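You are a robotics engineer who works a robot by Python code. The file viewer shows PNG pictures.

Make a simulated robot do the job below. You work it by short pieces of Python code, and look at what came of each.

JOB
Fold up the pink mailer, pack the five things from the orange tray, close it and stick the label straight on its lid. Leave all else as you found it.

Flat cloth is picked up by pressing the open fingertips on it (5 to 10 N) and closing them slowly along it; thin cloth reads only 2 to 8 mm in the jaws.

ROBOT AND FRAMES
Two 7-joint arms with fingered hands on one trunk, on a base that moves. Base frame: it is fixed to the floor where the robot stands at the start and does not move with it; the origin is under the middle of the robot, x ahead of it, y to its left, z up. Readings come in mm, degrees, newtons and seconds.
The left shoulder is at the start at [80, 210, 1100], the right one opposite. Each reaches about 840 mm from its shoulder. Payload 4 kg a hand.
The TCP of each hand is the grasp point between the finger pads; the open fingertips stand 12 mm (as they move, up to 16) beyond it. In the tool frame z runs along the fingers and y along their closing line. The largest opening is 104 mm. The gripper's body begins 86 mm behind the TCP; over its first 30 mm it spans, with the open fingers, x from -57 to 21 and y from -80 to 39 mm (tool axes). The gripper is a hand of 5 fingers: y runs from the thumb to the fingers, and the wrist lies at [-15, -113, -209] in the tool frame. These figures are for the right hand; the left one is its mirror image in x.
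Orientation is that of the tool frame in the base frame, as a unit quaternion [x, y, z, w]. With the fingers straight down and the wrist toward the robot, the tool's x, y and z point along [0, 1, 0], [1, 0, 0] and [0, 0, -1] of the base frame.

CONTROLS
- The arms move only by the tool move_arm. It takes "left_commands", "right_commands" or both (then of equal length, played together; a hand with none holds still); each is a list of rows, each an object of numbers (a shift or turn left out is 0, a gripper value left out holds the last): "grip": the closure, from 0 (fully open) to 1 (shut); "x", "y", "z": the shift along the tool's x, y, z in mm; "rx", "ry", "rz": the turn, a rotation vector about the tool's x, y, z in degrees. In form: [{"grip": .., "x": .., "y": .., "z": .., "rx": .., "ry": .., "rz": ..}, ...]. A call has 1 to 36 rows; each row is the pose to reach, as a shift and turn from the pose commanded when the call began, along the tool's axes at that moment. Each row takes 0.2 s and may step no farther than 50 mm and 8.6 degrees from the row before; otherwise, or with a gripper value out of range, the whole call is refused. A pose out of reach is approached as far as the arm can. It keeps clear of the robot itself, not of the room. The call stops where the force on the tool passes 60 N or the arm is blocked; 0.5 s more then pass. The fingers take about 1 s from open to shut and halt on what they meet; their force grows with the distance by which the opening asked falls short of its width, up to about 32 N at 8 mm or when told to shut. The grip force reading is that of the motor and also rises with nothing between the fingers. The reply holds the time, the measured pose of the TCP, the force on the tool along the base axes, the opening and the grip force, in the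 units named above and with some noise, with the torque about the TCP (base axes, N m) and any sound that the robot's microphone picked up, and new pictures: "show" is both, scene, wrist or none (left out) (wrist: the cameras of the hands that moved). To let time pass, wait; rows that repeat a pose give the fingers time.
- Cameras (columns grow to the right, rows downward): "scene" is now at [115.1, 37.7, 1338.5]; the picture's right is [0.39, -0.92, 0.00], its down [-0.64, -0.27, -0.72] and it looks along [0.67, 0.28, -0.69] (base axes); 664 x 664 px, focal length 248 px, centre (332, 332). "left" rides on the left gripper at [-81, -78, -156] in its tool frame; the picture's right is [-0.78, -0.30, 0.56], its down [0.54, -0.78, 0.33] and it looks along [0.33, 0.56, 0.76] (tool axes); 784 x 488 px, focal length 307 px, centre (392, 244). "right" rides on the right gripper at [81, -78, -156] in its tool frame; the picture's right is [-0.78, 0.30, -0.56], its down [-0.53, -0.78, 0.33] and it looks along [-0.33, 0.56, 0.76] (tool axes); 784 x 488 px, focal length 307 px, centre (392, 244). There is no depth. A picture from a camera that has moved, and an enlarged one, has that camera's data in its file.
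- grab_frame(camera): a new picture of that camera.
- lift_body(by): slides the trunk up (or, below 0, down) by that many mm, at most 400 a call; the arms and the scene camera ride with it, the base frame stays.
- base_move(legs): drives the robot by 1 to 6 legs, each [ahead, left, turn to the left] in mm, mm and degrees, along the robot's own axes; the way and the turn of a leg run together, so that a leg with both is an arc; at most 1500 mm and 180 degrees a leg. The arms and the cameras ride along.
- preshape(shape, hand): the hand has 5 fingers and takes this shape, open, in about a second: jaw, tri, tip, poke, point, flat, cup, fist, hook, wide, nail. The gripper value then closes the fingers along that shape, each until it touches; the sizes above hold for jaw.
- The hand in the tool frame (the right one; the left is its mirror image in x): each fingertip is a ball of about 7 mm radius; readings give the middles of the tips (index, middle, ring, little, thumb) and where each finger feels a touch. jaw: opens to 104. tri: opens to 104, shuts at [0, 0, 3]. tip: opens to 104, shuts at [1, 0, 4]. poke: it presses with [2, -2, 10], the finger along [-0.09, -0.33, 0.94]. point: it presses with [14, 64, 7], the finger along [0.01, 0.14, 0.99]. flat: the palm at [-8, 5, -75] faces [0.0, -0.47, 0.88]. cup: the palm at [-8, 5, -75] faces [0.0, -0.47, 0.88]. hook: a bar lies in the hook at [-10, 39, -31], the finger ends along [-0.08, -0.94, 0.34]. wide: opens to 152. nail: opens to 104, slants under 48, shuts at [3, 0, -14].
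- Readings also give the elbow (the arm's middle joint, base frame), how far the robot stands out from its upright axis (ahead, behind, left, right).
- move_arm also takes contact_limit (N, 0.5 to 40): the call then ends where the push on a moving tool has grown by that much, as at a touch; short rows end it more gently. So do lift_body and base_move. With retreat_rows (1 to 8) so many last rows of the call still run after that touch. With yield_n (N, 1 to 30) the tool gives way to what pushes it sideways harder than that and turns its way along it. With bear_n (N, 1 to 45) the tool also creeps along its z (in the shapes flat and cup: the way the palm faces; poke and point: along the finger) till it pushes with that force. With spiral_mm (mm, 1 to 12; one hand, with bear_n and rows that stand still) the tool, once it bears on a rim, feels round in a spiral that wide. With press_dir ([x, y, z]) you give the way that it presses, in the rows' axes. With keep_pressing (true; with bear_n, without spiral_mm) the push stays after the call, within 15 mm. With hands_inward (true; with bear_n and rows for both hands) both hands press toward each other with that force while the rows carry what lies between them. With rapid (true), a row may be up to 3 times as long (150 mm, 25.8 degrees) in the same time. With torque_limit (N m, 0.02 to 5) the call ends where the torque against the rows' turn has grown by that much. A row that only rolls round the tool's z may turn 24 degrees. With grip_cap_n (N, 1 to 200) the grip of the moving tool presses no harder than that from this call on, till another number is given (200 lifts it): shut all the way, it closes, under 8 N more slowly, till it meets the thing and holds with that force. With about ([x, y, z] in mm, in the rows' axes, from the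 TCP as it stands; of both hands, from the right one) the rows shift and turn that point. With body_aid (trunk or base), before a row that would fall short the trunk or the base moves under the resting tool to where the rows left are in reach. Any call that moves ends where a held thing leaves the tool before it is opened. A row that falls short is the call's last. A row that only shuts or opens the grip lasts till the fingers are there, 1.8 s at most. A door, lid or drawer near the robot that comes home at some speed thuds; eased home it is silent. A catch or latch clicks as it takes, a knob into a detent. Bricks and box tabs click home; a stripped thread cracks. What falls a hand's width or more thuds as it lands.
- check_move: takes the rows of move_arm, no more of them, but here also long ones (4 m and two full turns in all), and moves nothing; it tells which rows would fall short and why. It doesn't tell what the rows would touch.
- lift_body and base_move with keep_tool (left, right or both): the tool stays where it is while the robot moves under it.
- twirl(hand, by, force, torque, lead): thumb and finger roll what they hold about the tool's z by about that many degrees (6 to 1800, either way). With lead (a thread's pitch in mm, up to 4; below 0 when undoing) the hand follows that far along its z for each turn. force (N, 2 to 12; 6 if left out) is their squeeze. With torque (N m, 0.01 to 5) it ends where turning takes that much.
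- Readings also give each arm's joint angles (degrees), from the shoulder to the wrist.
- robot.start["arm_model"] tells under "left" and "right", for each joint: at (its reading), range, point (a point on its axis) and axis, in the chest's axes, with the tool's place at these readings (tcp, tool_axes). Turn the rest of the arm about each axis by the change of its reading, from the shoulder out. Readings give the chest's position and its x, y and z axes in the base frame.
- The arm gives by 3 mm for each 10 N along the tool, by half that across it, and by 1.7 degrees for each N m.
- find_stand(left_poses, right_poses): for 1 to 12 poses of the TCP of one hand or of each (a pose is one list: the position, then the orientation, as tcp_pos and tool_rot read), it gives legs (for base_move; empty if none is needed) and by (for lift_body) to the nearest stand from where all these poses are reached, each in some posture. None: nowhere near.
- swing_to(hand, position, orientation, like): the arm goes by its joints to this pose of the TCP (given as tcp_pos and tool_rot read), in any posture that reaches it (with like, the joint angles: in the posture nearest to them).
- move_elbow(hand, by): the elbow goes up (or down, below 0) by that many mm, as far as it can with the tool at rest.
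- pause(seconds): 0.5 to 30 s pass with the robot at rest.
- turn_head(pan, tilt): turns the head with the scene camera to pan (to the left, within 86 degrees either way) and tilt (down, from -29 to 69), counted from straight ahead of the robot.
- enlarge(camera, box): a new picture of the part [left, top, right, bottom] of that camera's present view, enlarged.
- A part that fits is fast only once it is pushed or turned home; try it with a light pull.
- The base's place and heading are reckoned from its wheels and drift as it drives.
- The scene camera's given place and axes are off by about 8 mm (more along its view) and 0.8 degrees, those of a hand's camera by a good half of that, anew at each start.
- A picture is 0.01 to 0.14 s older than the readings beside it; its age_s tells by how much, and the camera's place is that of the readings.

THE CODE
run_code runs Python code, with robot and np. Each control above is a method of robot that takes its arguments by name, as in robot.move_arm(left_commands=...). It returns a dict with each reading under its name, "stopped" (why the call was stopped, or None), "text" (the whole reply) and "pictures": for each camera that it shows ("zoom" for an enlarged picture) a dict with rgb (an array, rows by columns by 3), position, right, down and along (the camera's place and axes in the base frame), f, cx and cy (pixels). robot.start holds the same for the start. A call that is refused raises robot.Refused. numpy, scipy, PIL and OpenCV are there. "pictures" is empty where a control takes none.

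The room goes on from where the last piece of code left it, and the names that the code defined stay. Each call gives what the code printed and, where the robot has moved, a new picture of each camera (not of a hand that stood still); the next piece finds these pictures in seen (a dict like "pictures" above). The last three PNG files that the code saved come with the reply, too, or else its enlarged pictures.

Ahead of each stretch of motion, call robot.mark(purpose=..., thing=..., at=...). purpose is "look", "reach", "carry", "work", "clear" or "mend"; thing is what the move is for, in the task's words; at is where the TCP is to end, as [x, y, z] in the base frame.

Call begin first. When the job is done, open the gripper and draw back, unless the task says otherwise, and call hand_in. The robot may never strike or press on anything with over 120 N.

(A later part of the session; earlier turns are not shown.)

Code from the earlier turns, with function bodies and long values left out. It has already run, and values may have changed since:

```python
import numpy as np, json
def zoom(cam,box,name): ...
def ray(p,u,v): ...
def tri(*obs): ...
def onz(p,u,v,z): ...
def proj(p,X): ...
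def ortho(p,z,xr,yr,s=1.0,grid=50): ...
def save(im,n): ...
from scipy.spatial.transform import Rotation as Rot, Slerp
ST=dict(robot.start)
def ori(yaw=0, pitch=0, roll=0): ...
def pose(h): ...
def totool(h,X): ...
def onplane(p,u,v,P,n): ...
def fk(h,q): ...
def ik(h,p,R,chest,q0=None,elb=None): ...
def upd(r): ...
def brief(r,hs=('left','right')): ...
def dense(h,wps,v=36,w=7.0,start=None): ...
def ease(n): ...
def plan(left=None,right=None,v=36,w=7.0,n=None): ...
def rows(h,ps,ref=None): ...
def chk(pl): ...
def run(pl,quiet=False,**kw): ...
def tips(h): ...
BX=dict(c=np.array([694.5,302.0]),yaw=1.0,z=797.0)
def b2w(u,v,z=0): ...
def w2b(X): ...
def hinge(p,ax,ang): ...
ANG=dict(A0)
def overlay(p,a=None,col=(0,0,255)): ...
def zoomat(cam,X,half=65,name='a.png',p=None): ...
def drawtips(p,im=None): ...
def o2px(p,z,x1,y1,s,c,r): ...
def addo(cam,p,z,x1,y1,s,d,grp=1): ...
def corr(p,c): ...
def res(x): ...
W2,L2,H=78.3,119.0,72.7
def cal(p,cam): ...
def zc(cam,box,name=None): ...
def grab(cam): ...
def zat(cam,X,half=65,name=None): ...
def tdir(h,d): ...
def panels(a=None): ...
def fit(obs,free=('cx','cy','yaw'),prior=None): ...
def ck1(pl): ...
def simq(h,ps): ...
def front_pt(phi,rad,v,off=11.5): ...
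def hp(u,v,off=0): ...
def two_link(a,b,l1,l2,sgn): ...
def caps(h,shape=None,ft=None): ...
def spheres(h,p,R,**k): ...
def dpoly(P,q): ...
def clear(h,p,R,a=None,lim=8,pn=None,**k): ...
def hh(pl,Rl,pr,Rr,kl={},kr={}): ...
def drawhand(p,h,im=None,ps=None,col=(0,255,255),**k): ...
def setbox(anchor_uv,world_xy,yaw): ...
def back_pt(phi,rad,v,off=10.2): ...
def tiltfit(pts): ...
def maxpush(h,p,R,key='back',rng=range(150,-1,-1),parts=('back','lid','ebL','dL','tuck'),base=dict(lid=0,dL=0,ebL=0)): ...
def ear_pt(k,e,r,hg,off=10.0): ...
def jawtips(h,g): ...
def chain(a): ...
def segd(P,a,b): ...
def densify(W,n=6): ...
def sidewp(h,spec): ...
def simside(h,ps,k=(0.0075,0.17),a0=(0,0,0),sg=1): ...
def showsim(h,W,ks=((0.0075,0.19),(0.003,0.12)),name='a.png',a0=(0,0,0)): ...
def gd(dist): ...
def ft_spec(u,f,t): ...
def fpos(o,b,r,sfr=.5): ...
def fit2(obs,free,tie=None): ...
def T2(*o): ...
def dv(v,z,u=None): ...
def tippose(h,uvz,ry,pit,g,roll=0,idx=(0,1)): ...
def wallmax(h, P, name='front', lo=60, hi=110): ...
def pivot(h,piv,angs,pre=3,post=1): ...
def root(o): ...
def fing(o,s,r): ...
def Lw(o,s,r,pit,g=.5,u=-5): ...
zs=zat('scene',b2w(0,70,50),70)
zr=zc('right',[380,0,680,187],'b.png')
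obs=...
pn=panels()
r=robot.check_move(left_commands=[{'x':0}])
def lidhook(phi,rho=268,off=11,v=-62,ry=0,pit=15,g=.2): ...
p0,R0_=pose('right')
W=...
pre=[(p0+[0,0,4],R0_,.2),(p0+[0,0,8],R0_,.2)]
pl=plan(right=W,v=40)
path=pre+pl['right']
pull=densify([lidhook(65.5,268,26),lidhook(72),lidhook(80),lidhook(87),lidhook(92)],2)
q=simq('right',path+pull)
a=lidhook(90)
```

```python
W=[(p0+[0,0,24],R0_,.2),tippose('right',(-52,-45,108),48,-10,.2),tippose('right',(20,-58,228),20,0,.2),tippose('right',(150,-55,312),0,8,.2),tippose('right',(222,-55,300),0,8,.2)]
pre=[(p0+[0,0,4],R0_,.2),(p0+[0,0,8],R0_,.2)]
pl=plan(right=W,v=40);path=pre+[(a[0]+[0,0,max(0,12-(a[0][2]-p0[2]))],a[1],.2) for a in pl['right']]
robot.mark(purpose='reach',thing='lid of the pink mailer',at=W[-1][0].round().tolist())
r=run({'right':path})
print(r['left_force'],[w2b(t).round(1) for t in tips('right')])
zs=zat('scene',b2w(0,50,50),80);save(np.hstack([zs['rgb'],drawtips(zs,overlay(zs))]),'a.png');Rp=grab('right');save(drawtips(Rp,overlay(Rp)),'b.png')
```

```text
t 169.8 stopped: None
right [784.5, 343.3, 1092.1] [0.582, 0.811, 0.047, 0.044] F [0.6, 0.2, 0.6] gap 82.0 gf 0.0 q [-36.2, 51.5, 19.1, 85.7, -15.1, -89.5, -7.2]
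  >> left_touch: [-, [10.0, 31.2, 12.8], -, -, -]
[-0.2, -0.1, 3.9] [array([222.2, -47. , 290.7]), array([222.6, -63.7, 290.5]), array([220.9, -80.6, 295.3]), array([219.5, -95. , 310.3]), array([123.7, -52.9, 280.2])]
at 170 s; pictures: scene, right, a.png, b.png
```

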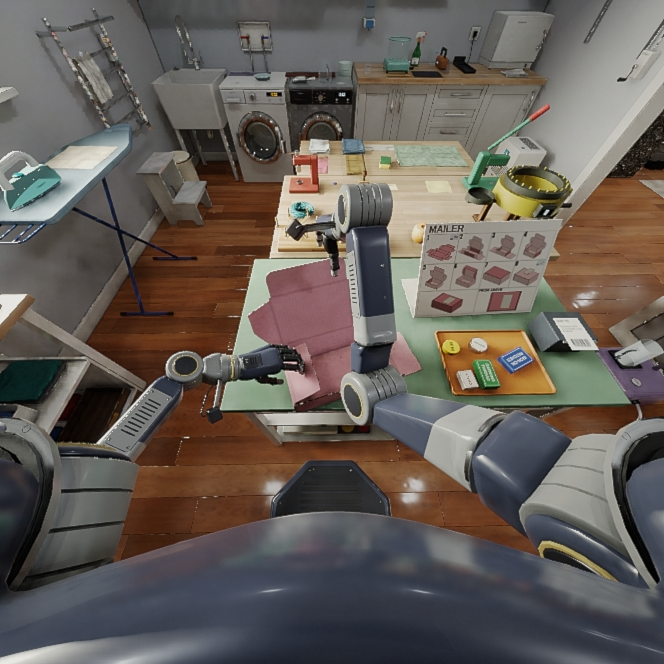

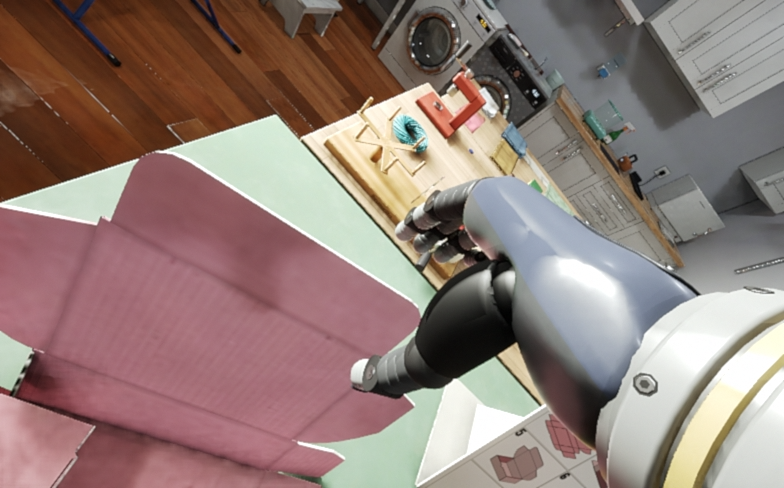

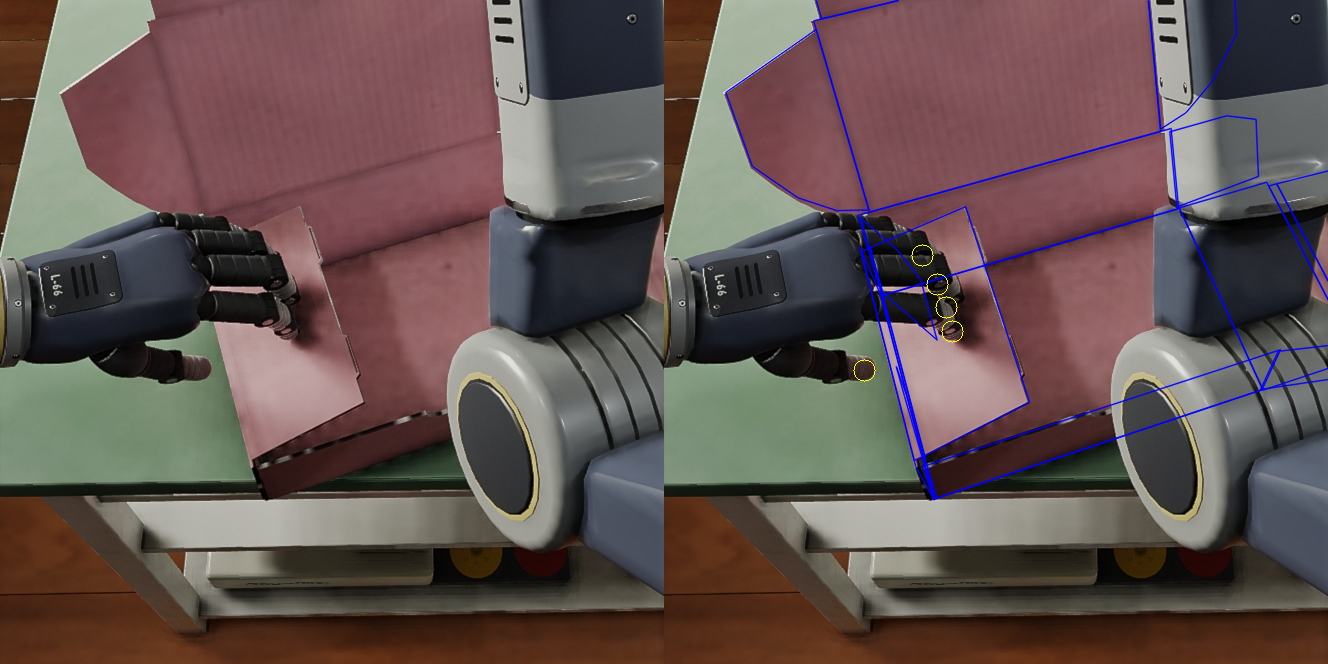

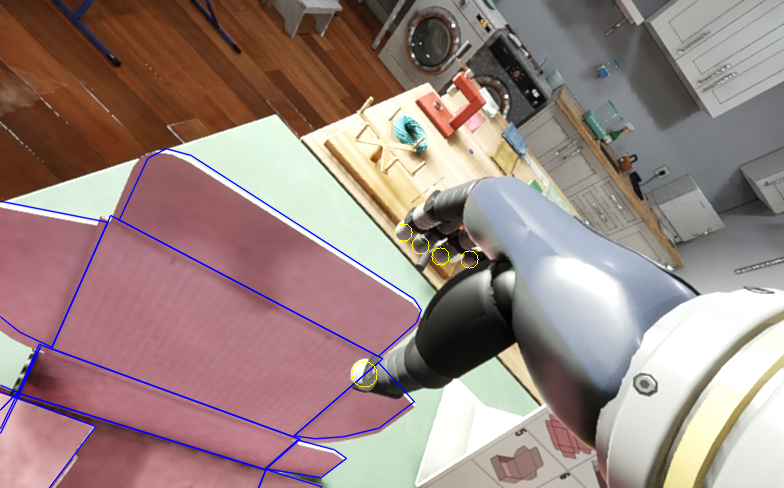

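```python
K=dict(v=-55,pit=6)
W=[lidhook(65.5,270,24,**K),lidhook(71,268,12,**K),lidhook(79,268,**K),lidhook(86,268,**K),lidhook(92,268,**K)]
W=[(a[0],a[1],None) for a in W]
pl=plan(right=W,v=20);pl={'right':[(a[0],a[1],None) for a in pl['right']]}
print(len(pl['right']),ST['right_elbow'])
robot.mark(purpose='work',thing='back wall of the pink mailer',at=W[-1][0].round().tolist())
r=run(pl)
print(r['left_force'],r['right_elbow'],[w2b(t).round(1) for t in tips('right')])
zs=zat('scene',b2w(0,60,50),70);save(np.hstack([zs['rgb'],drawtips(zs,overlay(zs,{'back':88,'lid':3,'ebL':90}))]),'a.png');Rp=grab('right');save(drawtips(Rp,overlay(Rp,{'back':88,'lid':3,'ebL':90})),'b.png')
Lp=grab('left');save(drawtips(Lp,overlay(Lp,{'back':88,'lid':3,'ebL':90})),'c.png')
```

```text
12 [452.0, 258.7, 1065.6]
t 172.7 stopped: None
right [651.5, 297.8, 1069.3] [0.583, 0.811, 0.044, 0.03] F [0.2, -0.5, 1.1] gap 82.0 gf 0.1 q [-42.6, 32.5, 20.9, 117.7, -12.5, -104.0, -6.1]
  >> left_touch: [[-9.7, 34.6, 12.2], [9.4, 33.1, 12.5], -, -, -]
[0.1, 1.1, 1.6] [376.9, 224.0, 1004.9] [array([ 81.6, -47.6, 267. ]), array([ 82. , -64.3, 266.5]), array([ 80.5, -81.2, 271. ]), array([ 79.4, -96. , 285.7]), array([-17. , -53.3, 258.4])]
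at 173 s; pictures: scene, right, a.png, b.png, c.png
```

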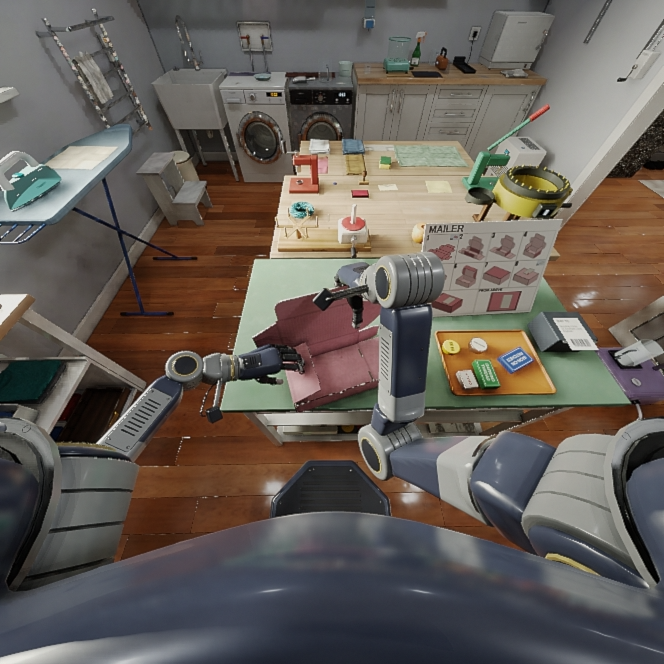

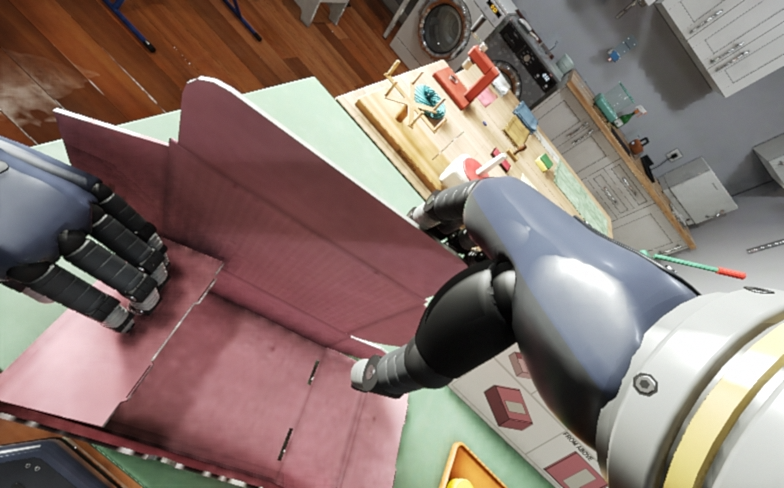

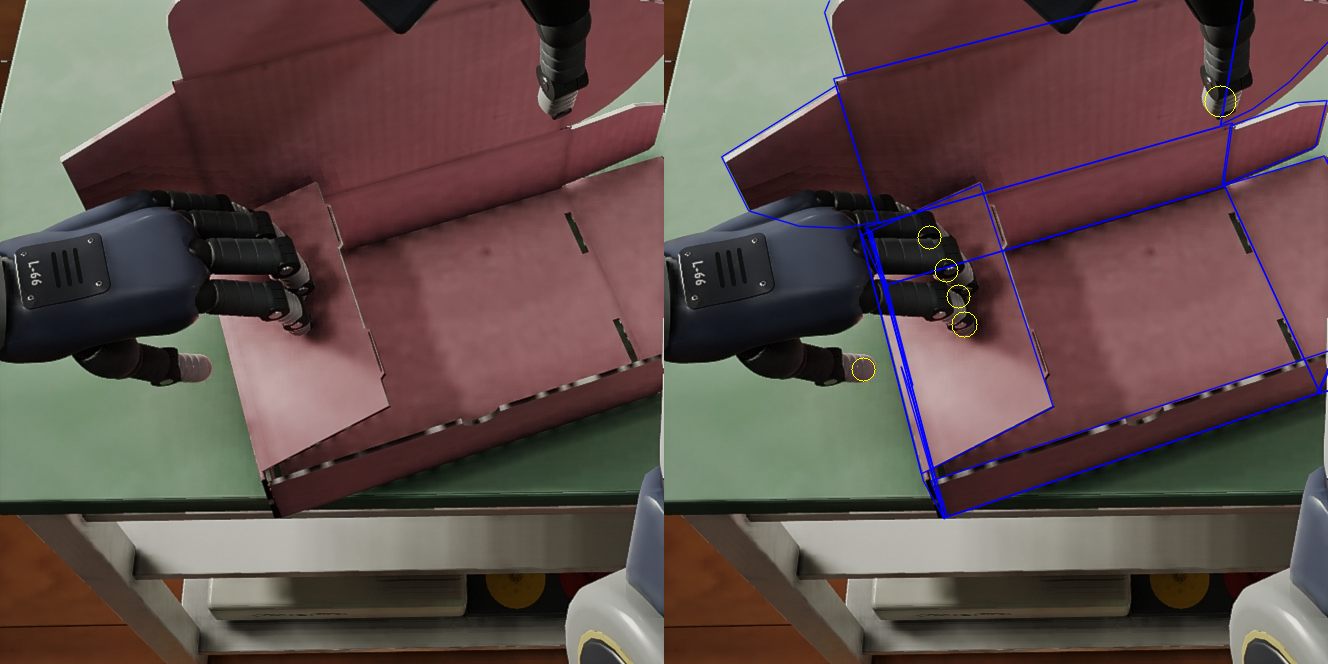

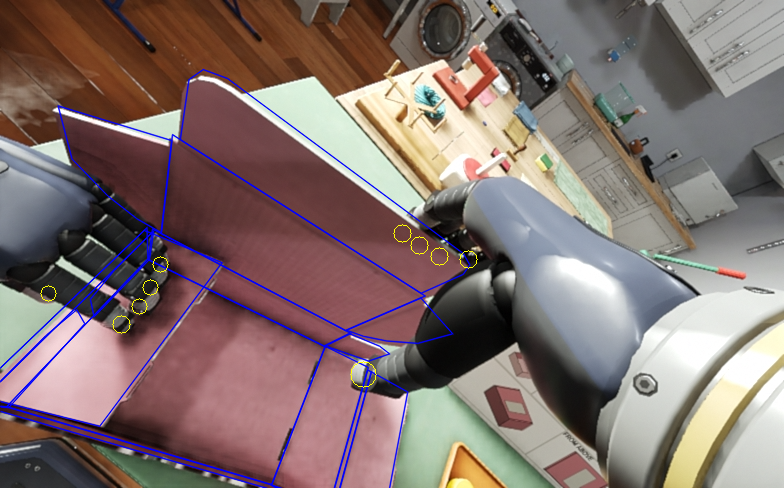

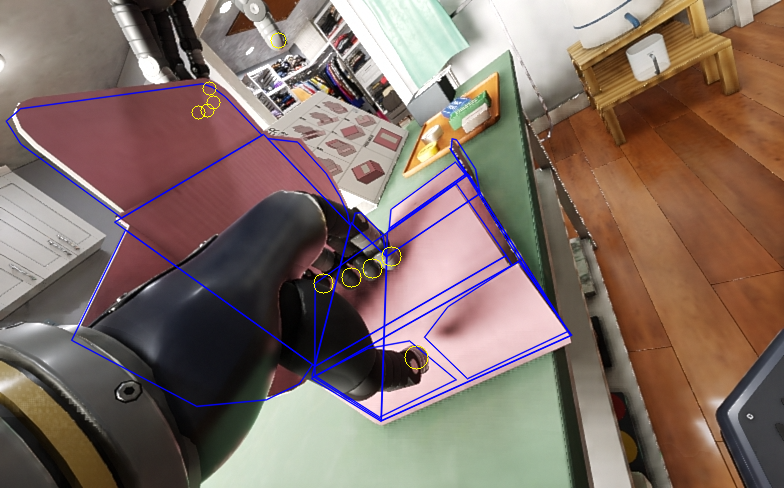

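```python
ANG.update(back=87.5,lid=4,ebL=90,front=87)
def Lft(f,t,u=-3): return sidewp('left',[ft_spec(u,np.array(f,float),t)])[0]
W=[Lw(89,88,49,25,u=-3),Lw(90,104,52,14,u=-3),Lw(90,119,55,7,u=-3),Lft((71,38),(130.5,37))]
print([round(w[2],2) for w in W])
pl=plan(left=W,v=11)
print(len(pl['left']),ck1(pl))
for w,s in zip(W,(88,104,119,135)): print(clear('left',w[0],w[1],{'oL':90,'sL':s,'iL':0},lim=7,ft=jawtips('left',w[2])))
robot.mark(purpose='work',thing='left inner wall of the pink mailer',at=W[-1][0].round().tolist())
r=run(pl,contact_limit=7)
print([w2b(t).round(1) for t in tips('left')],r.get('left_touch'))
zs=zat('scene',b2w(0,70,50),60);save(np.hstack([zs['rgb'],drawtips(zs,overlay(zs,{'oL':90,'sL':135}))]),'a.png')
zr=zc('right',[0,200,400,449],'b.png')
```

```text
[0.5, 0.5, 0.5, 0.57]
6 every row is in reach
[('efL', 't4', 5), ('oL', 't4', 4), ('iL', 't0', -2), ('iL', 't1', -2), ('iL', 't2', 2)]
[('efL', 't4', 4), ('oL', 't4', 3), ('iL', 't0', -3), ('iL', 't1', -3), ('iL', 't2', 2)]
[('efL', 't4', 5), ('oL', 't4', 5), ('iL', 't0', -3), ('iL', 't1', -3), ('iL', 't2', 2)]
[('efL', 't4', 2), ('ebL', 't4', 7), ('oL', 't4', 2), ('iL', 't0', -1), ('iL', 't1', -1), ('iL', 't2', 3)]
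t 175.0 stopped: None
left [568.6, 432.0, 846.5] [0.987, 0.163, 0.0, 0.006] F [-1.8, 1.4, 3.4] gap 41.8 gf 4.3 q [-105.5, -36.9, 75.2, 102.7, 59.9, -61.9, -42.4]
  >> left_touch: [[-5.6, 23.5, 6.9], -, [26.3, 21.2, 4.3], -, [0.2, -20.7, 2.6]]
[array([-8.9, 72.8, 39.4]), array([ 8.4, 71.4, 39.1]), array([23.6, 75.8, 42.5]), array([39.7, 73.6, 54.7]), array([ -3.1, 127.7,  39.8])] [[-5.6, 23.5, 6.9], None, [26.3, 21.2, 4.3], None, [0.2, -20.7, 2.6]]
at 175 s; pictures: scene, left, a.png, b.png
```

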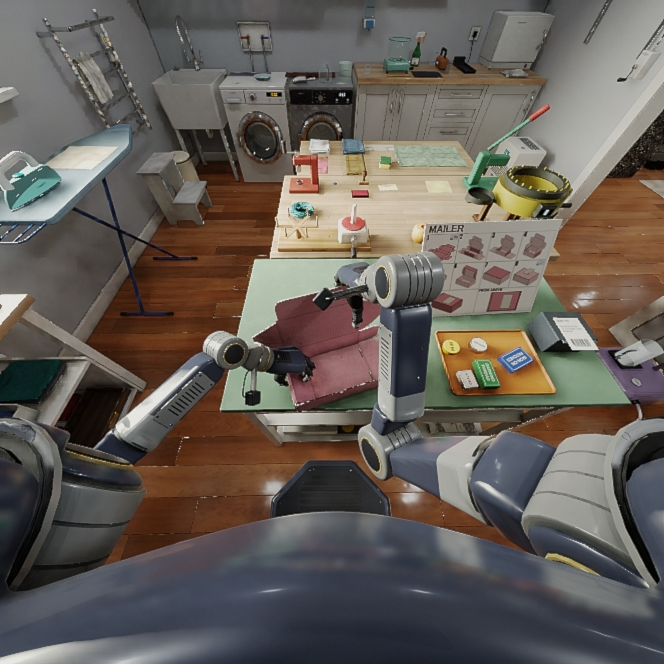

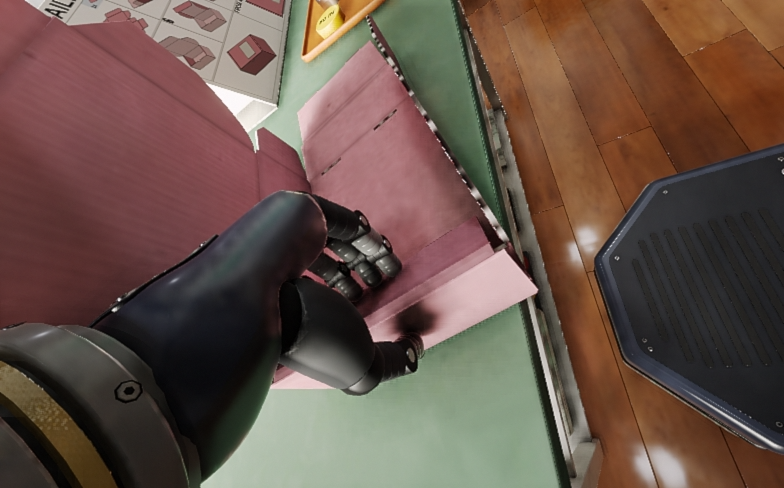

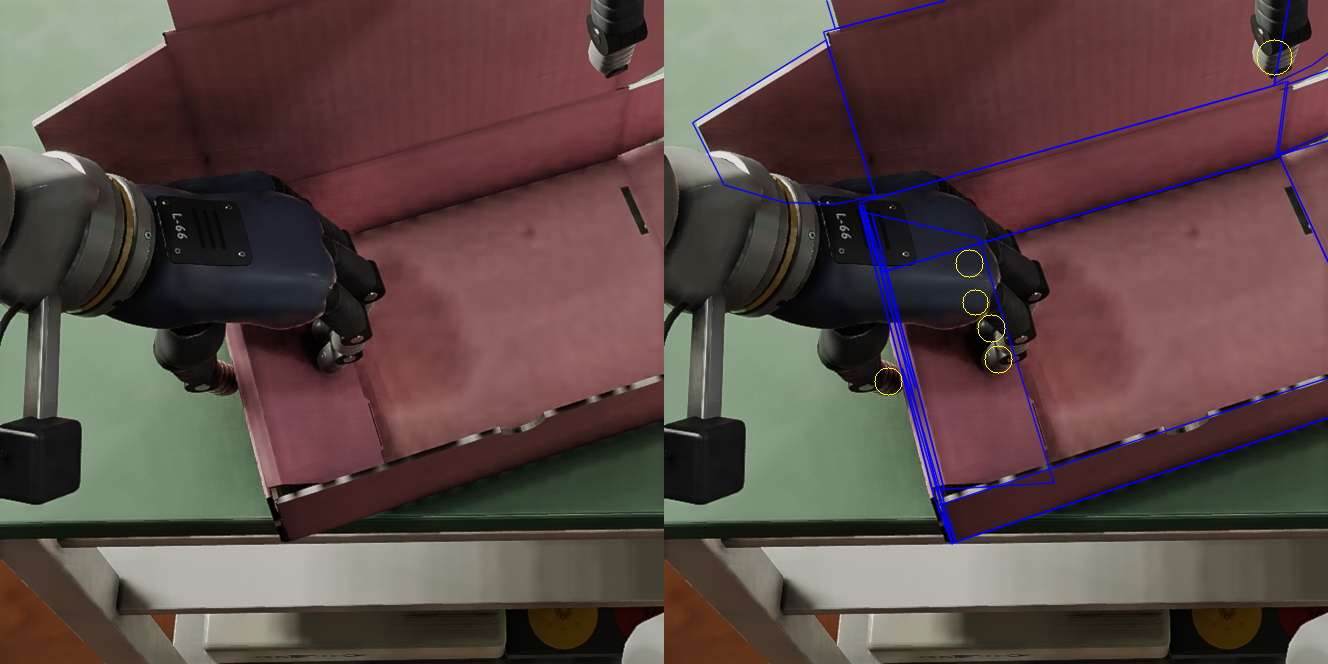

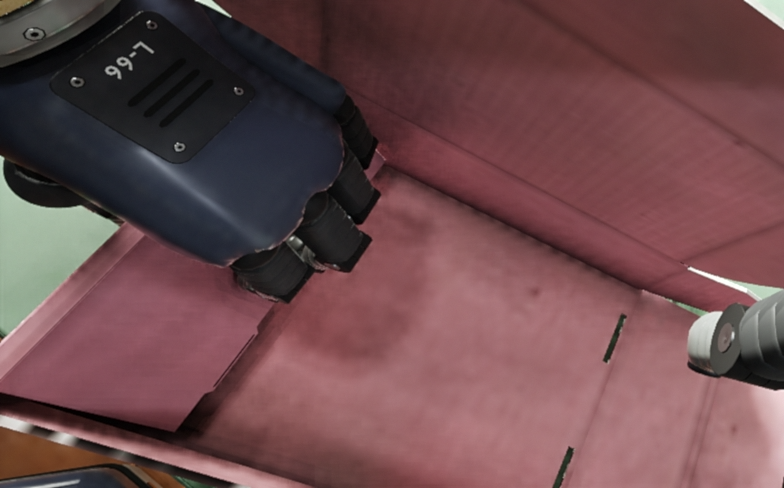

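```python
W=[Lft((83,29.5),(128.5,31)),Lft((95,24),(128.5,25.5)),Lft((104,22),(128.7,23))]
print([round(w[2],2) for w in W])
pl=plan(left=W,v=7)
last=pl['left'][-1]
pl['left']+=[(last[0],last[1],1.0),(last[0],last[1],1.0)]
print(len(pl['left']),[round(a[2],2) for a in pl['left']])
robot.mark(purpose='work',thing='left inner wall of the pink mailer',at=W[-1][0].round().tolist())
r=run(pl,contact_limit=18)
print(r['text'][-600:])
print([w2b(t).round(1) for t in tips('left')],r.get('left_touch'))
zs=zat('scene',b2w(0,100,30),45);save(np.hstack([zs['rgb'],drawtips(zs,overlay(zs,{'oL':90,'sL':90,'iL':90}))]),'a.png')
zr=zc('right',[0,250,300,437],'b.png')
```

```text
[0.71, 0.82, 0.91]
7 [0.61, 0.69, 0.77, 0.86, 0.91, 1.0, 1.0]
t 177.5 stopped: None
left [561.8, 446.5, 829.3] [0.987, 0.159, -0.005, -0.019] F [0.1, 0.0, 4.5] gap 26.1 gf 16.7 q [-100.5, -29.3, 76.6, 101.2, 53.7, -68.9, -48.2]
  >> left_touch: [[-6.8, 16.1, 4.8], [11.7, 16.1, 5.9], [27.1, 15.2, 2.3], -, [-0.2, -11.2, 2.2]]
t_grasp_force: 0.0
right_shape: jaw
right_fingertips: [[5.8, 49.2, 4.2], [-10.9, 49.5, 4.7], [-27.8, 48.5, 0.0], [-42.5, 49.0, -14.8], [0.0, -49.8, 2.2]]
right_joint angles: [-42.6, 32.6, 20.9, 117.6, -12.5, -104.0, -6.1]
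right_elbow: [376.9, 224.0, 1004.9]
left joints allow a turn about the tool's z of: [10.0, -260.0]
trunk travel left (down, up): [-643.0, 197.0]
robot x, y, heading: [192.4, 331.7, 0.2]
stands out: [528.0, 270.0, 436.0, 300.0]
chest position: [197.1, 334.0, 1267.7]
chest axes: [[1.0, 0.0022, -0.0016], [-0.0022, 1.0, -0.0007], [0.0015, 0.0007, 1.0]]
head pan, tilt: [0.1, 55.9]
[array([-11.1,  96.2,  20.9]), array([ 5.5, 95.9, 20.8]), array([22.2, 96.1, 24.6]), array([38.7, 96.4, 37.1]), array([ -5.2, 132.1,  24.3])] [[-6.8, 16.1, 4.8], [11.7, 16.1, 5.9], [27.1, 15.2, 2.3], None, [-0.2, -11.2, 2.2]]
at 178 s; pictures: scene, left, a.png, b.png
```

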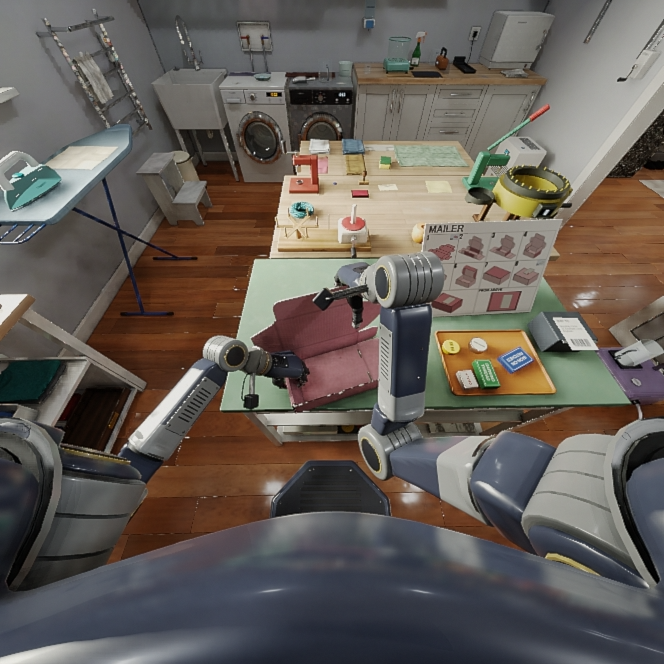

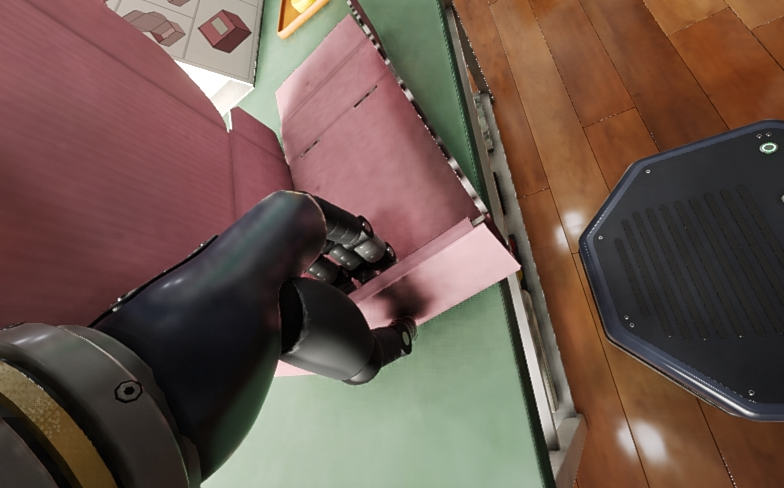

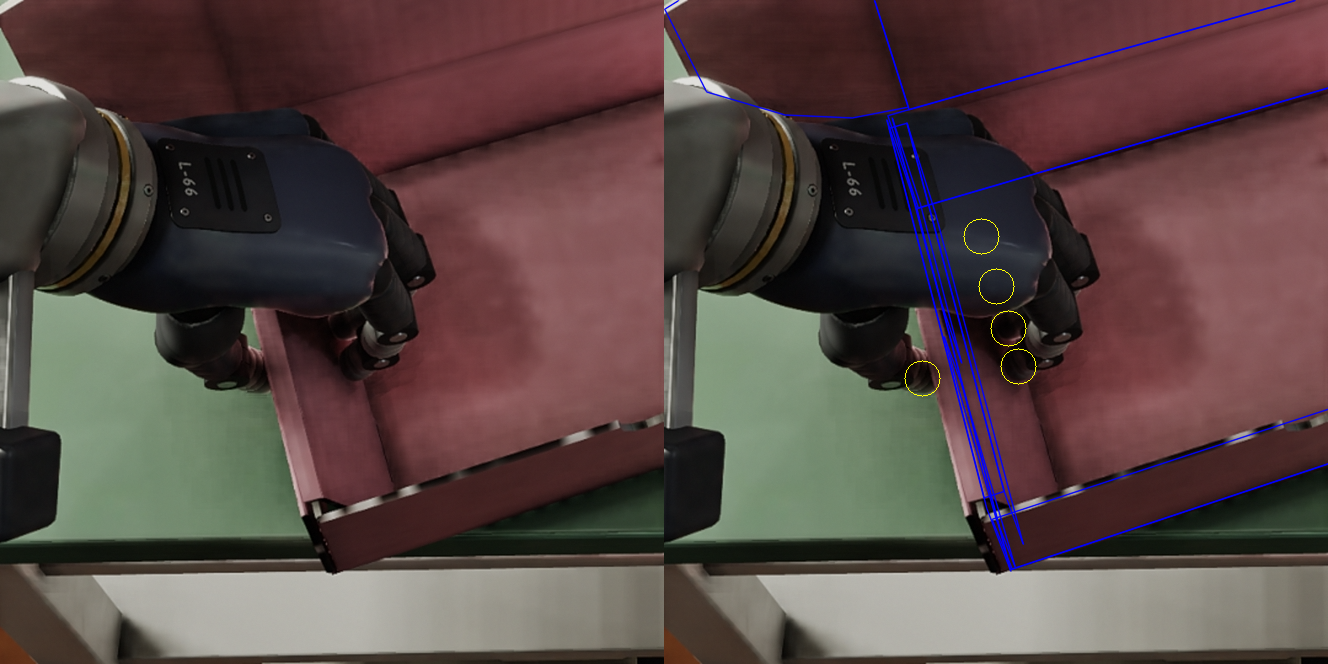

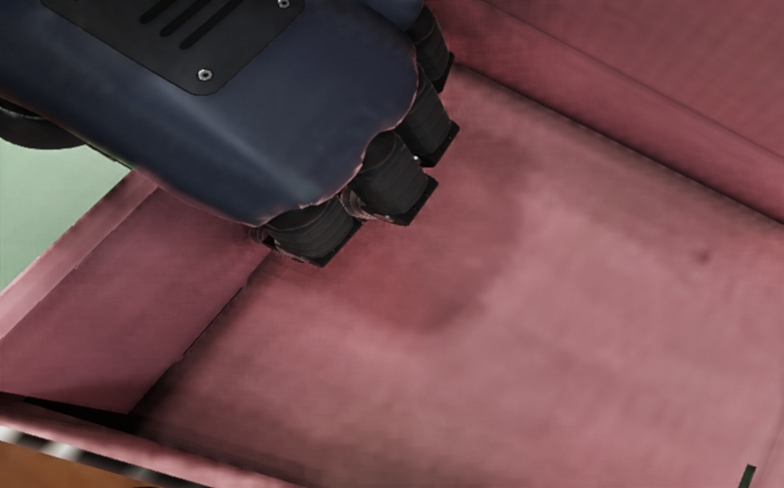

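```python
zs=zat('scene',b2w(-65,108,40),20,'a.png')
zl=zc('left',[430,190,540,300],'b.png')
zr=zc('right',[0,330,130,411],'c.png')
print(r['left_fingertips'],r['left_ft_torque'])
```

```text
[[-5.9, 20.2, 4.2], [10.7, 20.5, 4.3], [27.4, 20.0, 0.4], [43.8, 19.1, -12.1], [-0.2, -15.8, 2.2]] [-0.11, 0.01, -0.03]
at 178 s; pictures: a.png, b.png, c.png
```

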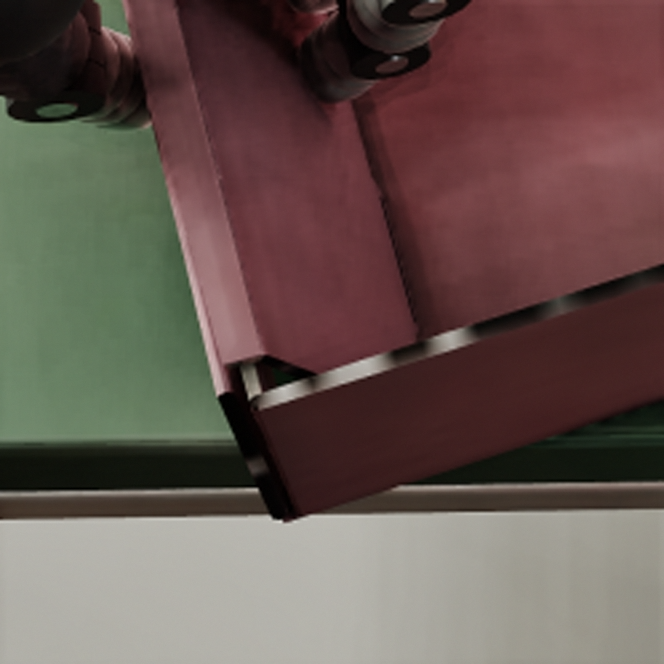

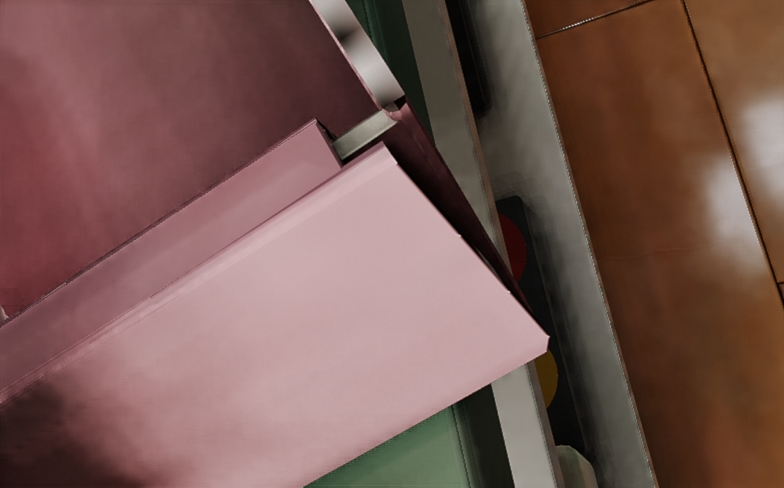

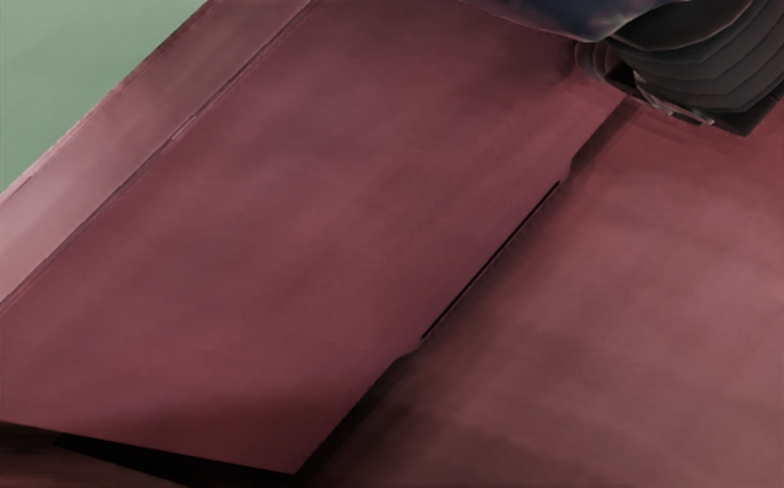

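```python
def rock(h,piv,axis,angs,g=None,shift=None):
    p,R=pose(h);o=[]
    for i,a in enumerate(angs):
        Q=Rot.from_rotvec(np.array(axis)*np.radians(a)).as_matrix();s=np.zeros(3) if shift is None else np.array(shift)*(i+1)/len(angs)
        o.append((piv+Q@(p-piv)+s,Q@R,g))
    return o
U=b2w(1,0,0)-b2w(0,0,0);V=b2w(0,1,0)-b2w(0,0,0)
ps=rock('left',tips('left')[4],-U,[2,4,6],1.0,shift=[0,0,1]);ps+=[ps[-1]]*3
print([w2b(ps[-1][0]+ps[-1][1]@t).round(1) for t in np.array(ST['left_fingertips'])])
robot.mark(purpose='work',thing='left inner wall of the pink mailer',at=ps[-1][0].round().tolist())
r=run({'left':ps},grip_cap_n=200)
print([w2b(t).round(1) for t in tips('left')],r.get('left_touch'))
zr=zc('right',[0,280,260,442],'c.png')
```

```text
[array([-11.1,  96.1,  25.7]), array([ 5.5, 95.7, 25.6]), array([22.2, 96.3, 29.4]), array([38.7, 97.9, 41.7]), array([ -5.2, 132.1,  25.3])]
t 179.4 stopped: None
left [564.2, 446.6, 831.8] [0.986, 0.164, 0.004, 0.032] F [0.5, -0.4, -0.7] gap 12.1 gf 32.5 q [-93.1, -29.2, 73.0, 100.8, 60.1, -65.4, -55.1]
  >> left_touch: [[-11.2, 8.5, 3.3], [10.5, 7.8, 2.1], [26.8, 7.8, -0.7], [41.0, 9.2, -13.4], [-2.4, -1.5, 1.9]]
[array([-15. , 103.1,  27.2]), array([  8. , 102.1,  26.6]), array([ 24.4, 100.9,  30.7]), array([ 38.7, 102.4,  41.3]), array([ -5.9, 121.6,  27.9])] [[-11.2, 8.5, 3.3], [10.5, 7.8, 2.1], [26.8, 7.8, -0.7], [41.0, 9.2, -13.4], [-2.4, -1.5, 1.9]]
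at 180 s; pictures: scene, left, c.png
```

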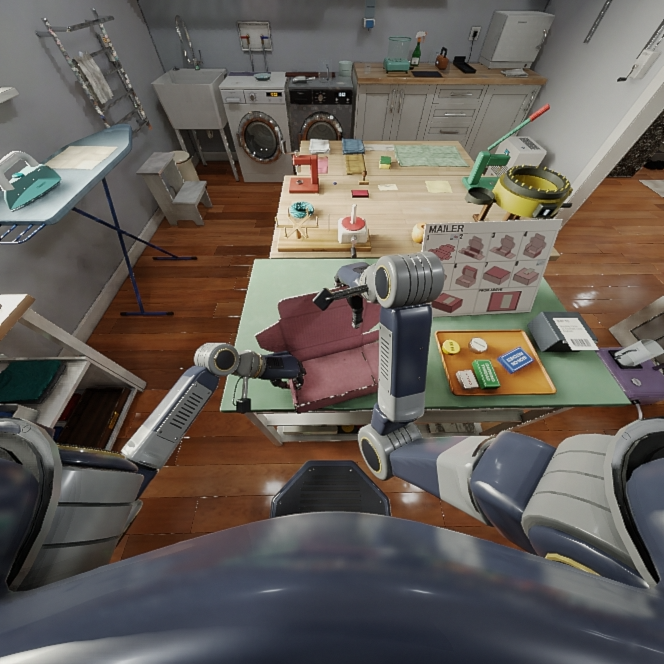

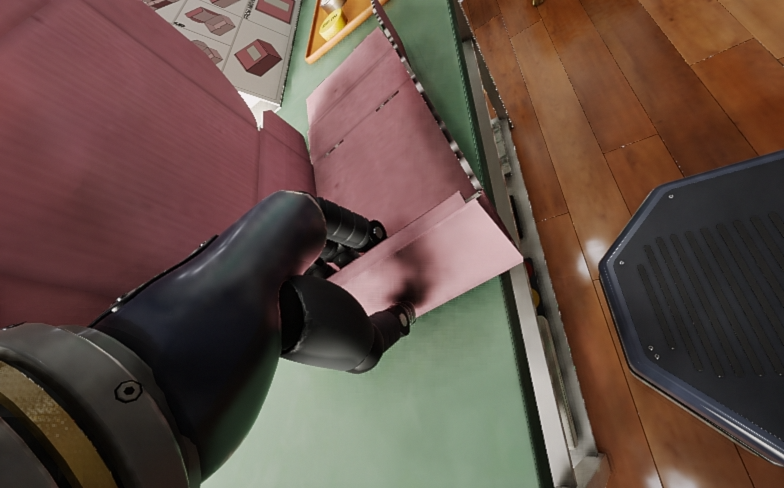

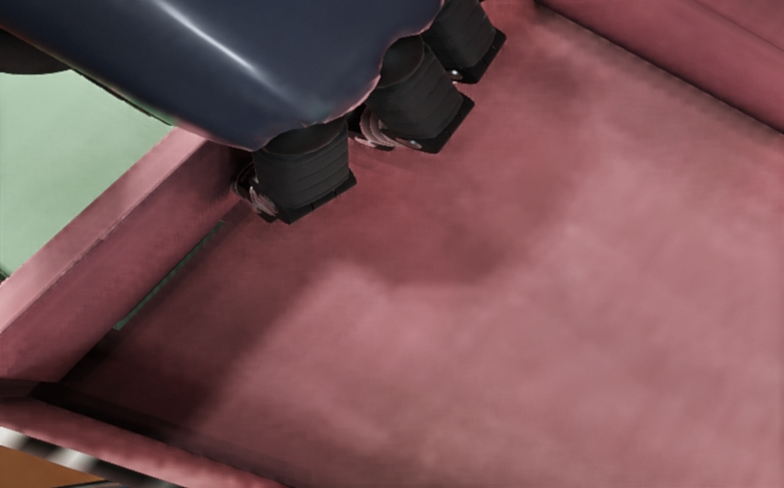

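```python
ps=rock('left',tips('left')[[1,4]].mean(0),-U,[-1.5,-3,-4.5,-6,-7],None,shift=[0,0,-10]);ps+=[ps[-1]]*2
robot.mark(purpose='work',thing='left inner wall of the pink mailer',at=ps[-1][0].round().tolist())
r=run({'left':ps},contact_limit=28)
print([l for l in r['text'].split('\n') if not any(k in l for k in('left_','right_','chest','trunk','stands','head','robot x'))])
print([w2b(t).round(1) for t in tips('left')],r.get('left_touch'))
zr=zc('right',[0,280,260,442],'c.png');zs=zat('scene',b2w(-45,108,40),28,'a.png');zl=zc('left',[400,170,560,300],'b.png')
```

```text
t 181.2 stopped: None
left [563.7, 443.9, 827.4] [0.987, 0.159, 0.0, -0.024] F [-0.8, 2.7, 12.7] gap 10.6 gf 31.8 q [-98.6, -24.4, 78.5, 100.9, 49.9, -72.4, -51.4]
  >> left_touch: [[-2.5, 8.0, 3.2], [11.0, 7.5, 2.5], [27.2, 6.2, -1.1], -, [1.9, -1.9, -0.2]]
['time: 181.2', "left joints allow a turn about the tool's z of: [10.0, -260.0]"]
[array([ -5.9, 101.4,  20.1]), array([  7.1, 101.7,  20.5]), array([23.2, 99.5, 24.8]), array([37.2, 99.5, 36.7]), array([ -2. , 119.3,  23.2])] [[-2.5, 8.0, 3.2], [11.0, 7.5, 2.5], [27.2, 6.2, -1.1], None, [1.9, -1.9, -0.2]]
at 181 s; pictures: scene, left, c.png, a.png, b.png
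```

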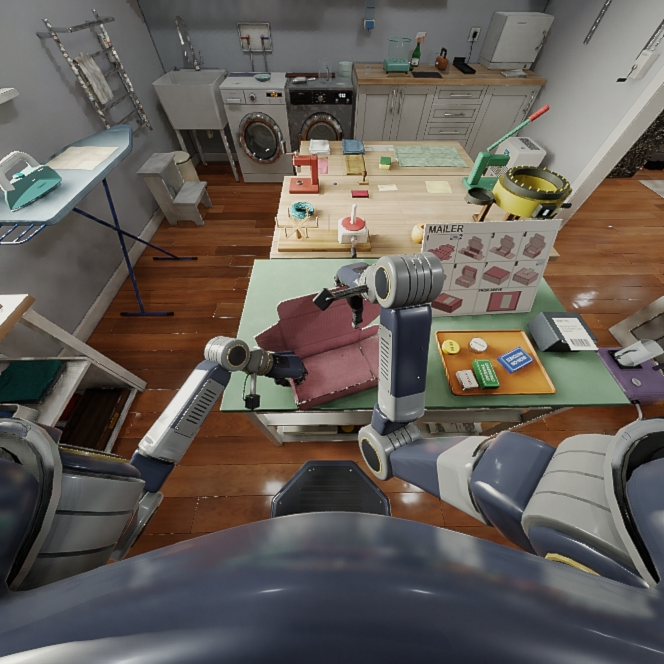

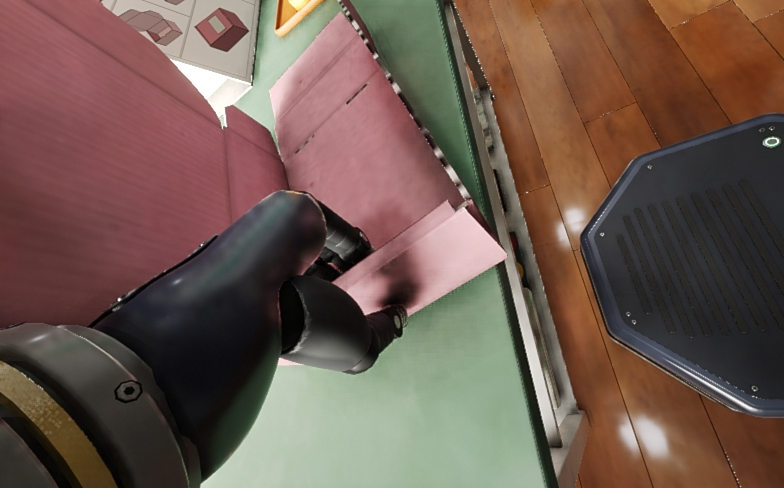

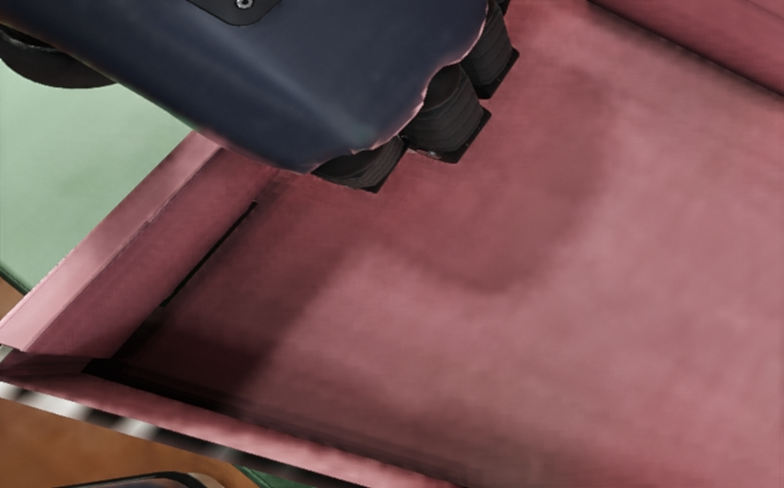

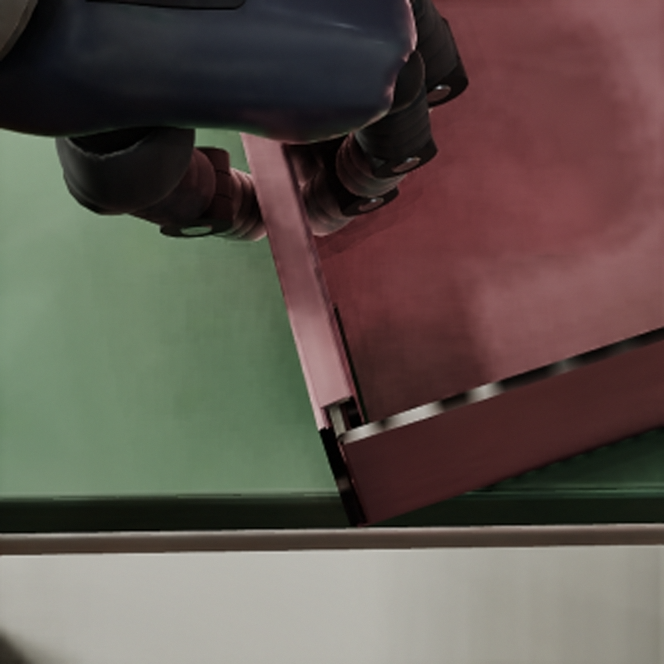

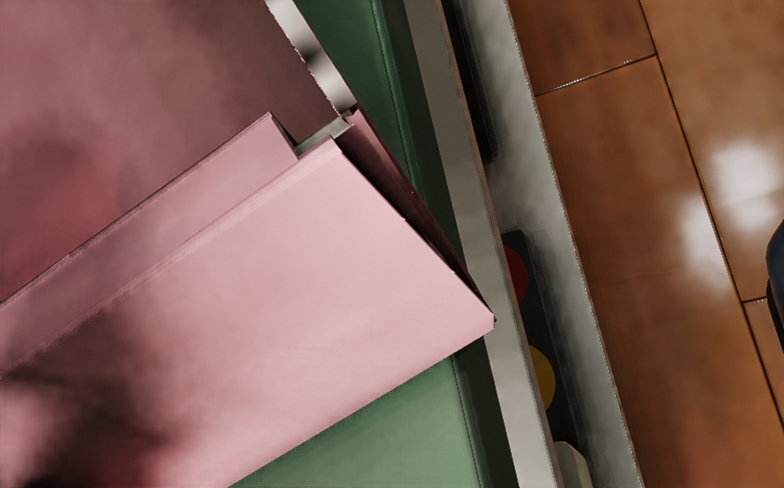

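```python
print('strip inner top',T2((zl,270,113),(zs,352,398)))
print('outer top',T2((zl,333,138),(zs,320,428)))
print('notch',T2((zl,297,158),(zs,327,403)))
print('outer bottom',T2((zl,495,326),(zs,349,526)))
print('front top',T2((zl,345,115),(zs,346,440)))
print('inner bottom front corner',w2b(onz(zr,108,357,BX['z'])),w2b(onz(zr,108,357,BX['z']+5)))
print('slot',w2b(onz(zr,162,306,BX['z'])),w2b(onz(zr,256,203,BX['z'])))
z2=zc('right',[20,335,110,410],'c.png');z3=zat('scene',b2w(-55,108,20),12,'a.png')
print(w2b(z2['position']),w2b(z3['position']))
```

```text
strip inner top (array([-69.9, 106.7,  73.8]), [1.3, 1.3])
outer top (array([-74.3, 114.8,  74.3]), [1.2, 1.2])
notch (array([-69. , 112.2,  71.6]), [0.7, 0.7])
outer bottom (array([-73.1, 115.9,   0.5]), [1.4, 1.4])
front top (array([-76.6, 110.1,  69.4]), [1.4, 1.4])
inner bottom front corner [-68.  107.9   0. ] [-68.  106.9   5. ]
slot [-53.3 106.5   0. ] [-21.5 106.4   0. ]
[-67.2  29.5 414.2] [-289.6   96.6  691.1]
at 181 s; pictures: c.png, a.png
```

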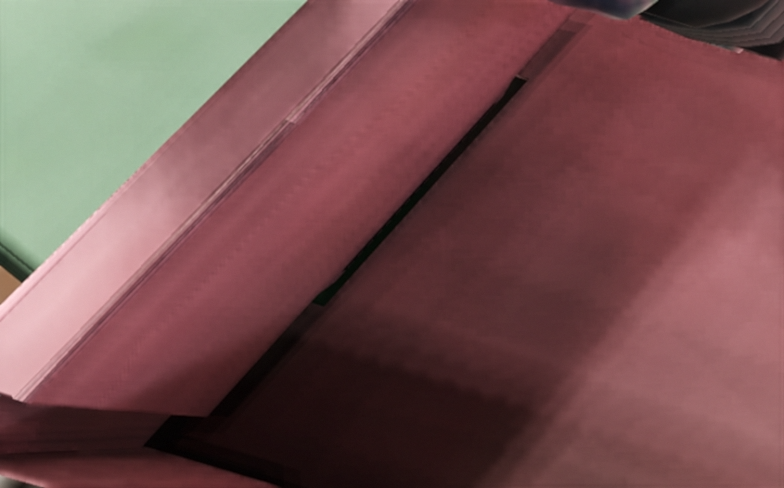

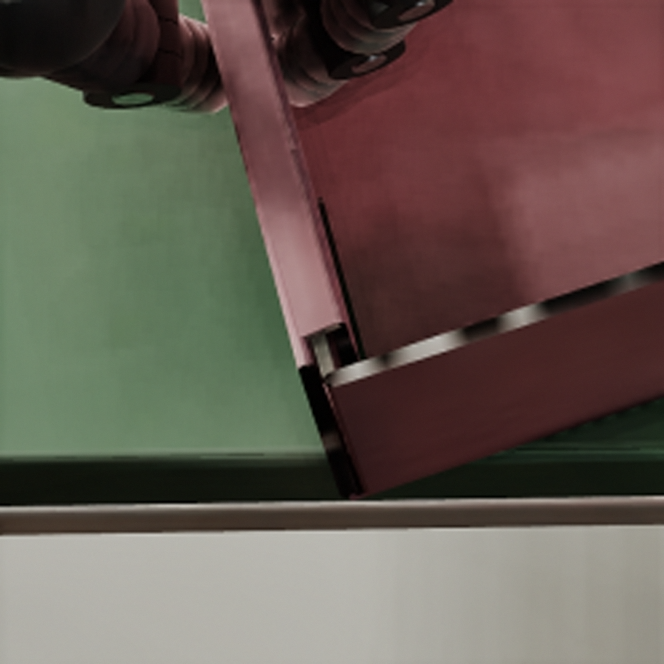

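```python
print([k for k in ST.keys() if not k.startswith(('left','right'))]);print(r['text'])
zcard=zc('scene',[420,225,560,320],'a.png')
```

```text
['stopped', 'text', 'time', 'trunk travel left (down, up)', 'robot x, y, heading', 'stands out', 'chest position', 'chest axes', 'head pan, tilt', 'pictures', 'arm_model', 'every row is in reach', 'stopped in row 10 (left hand)']
time: 181.2
left_tcp_pos: [563.7, 443.9, 827.4]
left_tool_rot: [0.987, 0.159, 0.0, -0.024]
left_force: [-0.8, 2.7, 12.7]
left_mean force: [-0.25, 1.47, 12.84]
left_ft_torque: [-0.08, -0.03, -0.04]
left_finger_gap: 10.6
left_grasp_force: 31.8
left_shape: jaw
left_fingertips: [[-1.7, 11.9, 3.3], [11.2, 11.6, 3.0], [27.4, 13.4, -1.2], [41.5, 12.8, -13.0], [2.0, -6.1, 1.1]]
left_touch: [[-2.5, 8.0, 3.2], [11.0, 7.5, 2.5], [27.2, 6.2, -1.1], -, [1.9, -1.9, -0.2]]
left_joint angles: [-98.6, -24.4, 78.5, 100.9, 49.9, -72.4, -51.4]
left_elbow: [272.7, 671.5, 995.1]
right_tcp_pos: [651.4, 297.6, 1069.0]
right_tool_rot: [0.583, 0.811, 0.044, 0.03]
right_force: [-1.0, -0.2, 0.6]
right_mean force: [0.62, 0.28, -0.15]
right_ft_torque: [0.01, -0.02, -0.01]
right_finger_gap: 82.0
right_grasp_force: 0.1
right_shape: jaw
right_fingertips: [[5.8, 49.2, 4.2], [-10.9, 49.5, 4.7], [-27.8, 48.5, 0.0], [-43.7, 50.6, -14.8], [0.0, -49.8, 2.2]]
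right_joint angles: [-42.6, 32.5, 21.0, 117.5, -12.4, -103.8, -6.1]
right_elbow: [380.9, 226.7, 1005.7]
left joints allow a turn about the tool's z of: [10.0, -260.0]
trunk travel left (down, up): [-643.0, 197.0]
robot x, y, heading: [192.5, 331.7, 0.2]
stands out: [528.0, 270.0, 410.0, 300.0]
chest position: [196.0, 332.9, 1267.8]
chest axes: [[1.0, 0.0021, -0.0008], [-0.0021, 1.0, -0.0007], [0.0008, 0.0007, 1.0]]
head pan, tilt: [0.1, 55.9]
at 181 s; pictures: a.png
```

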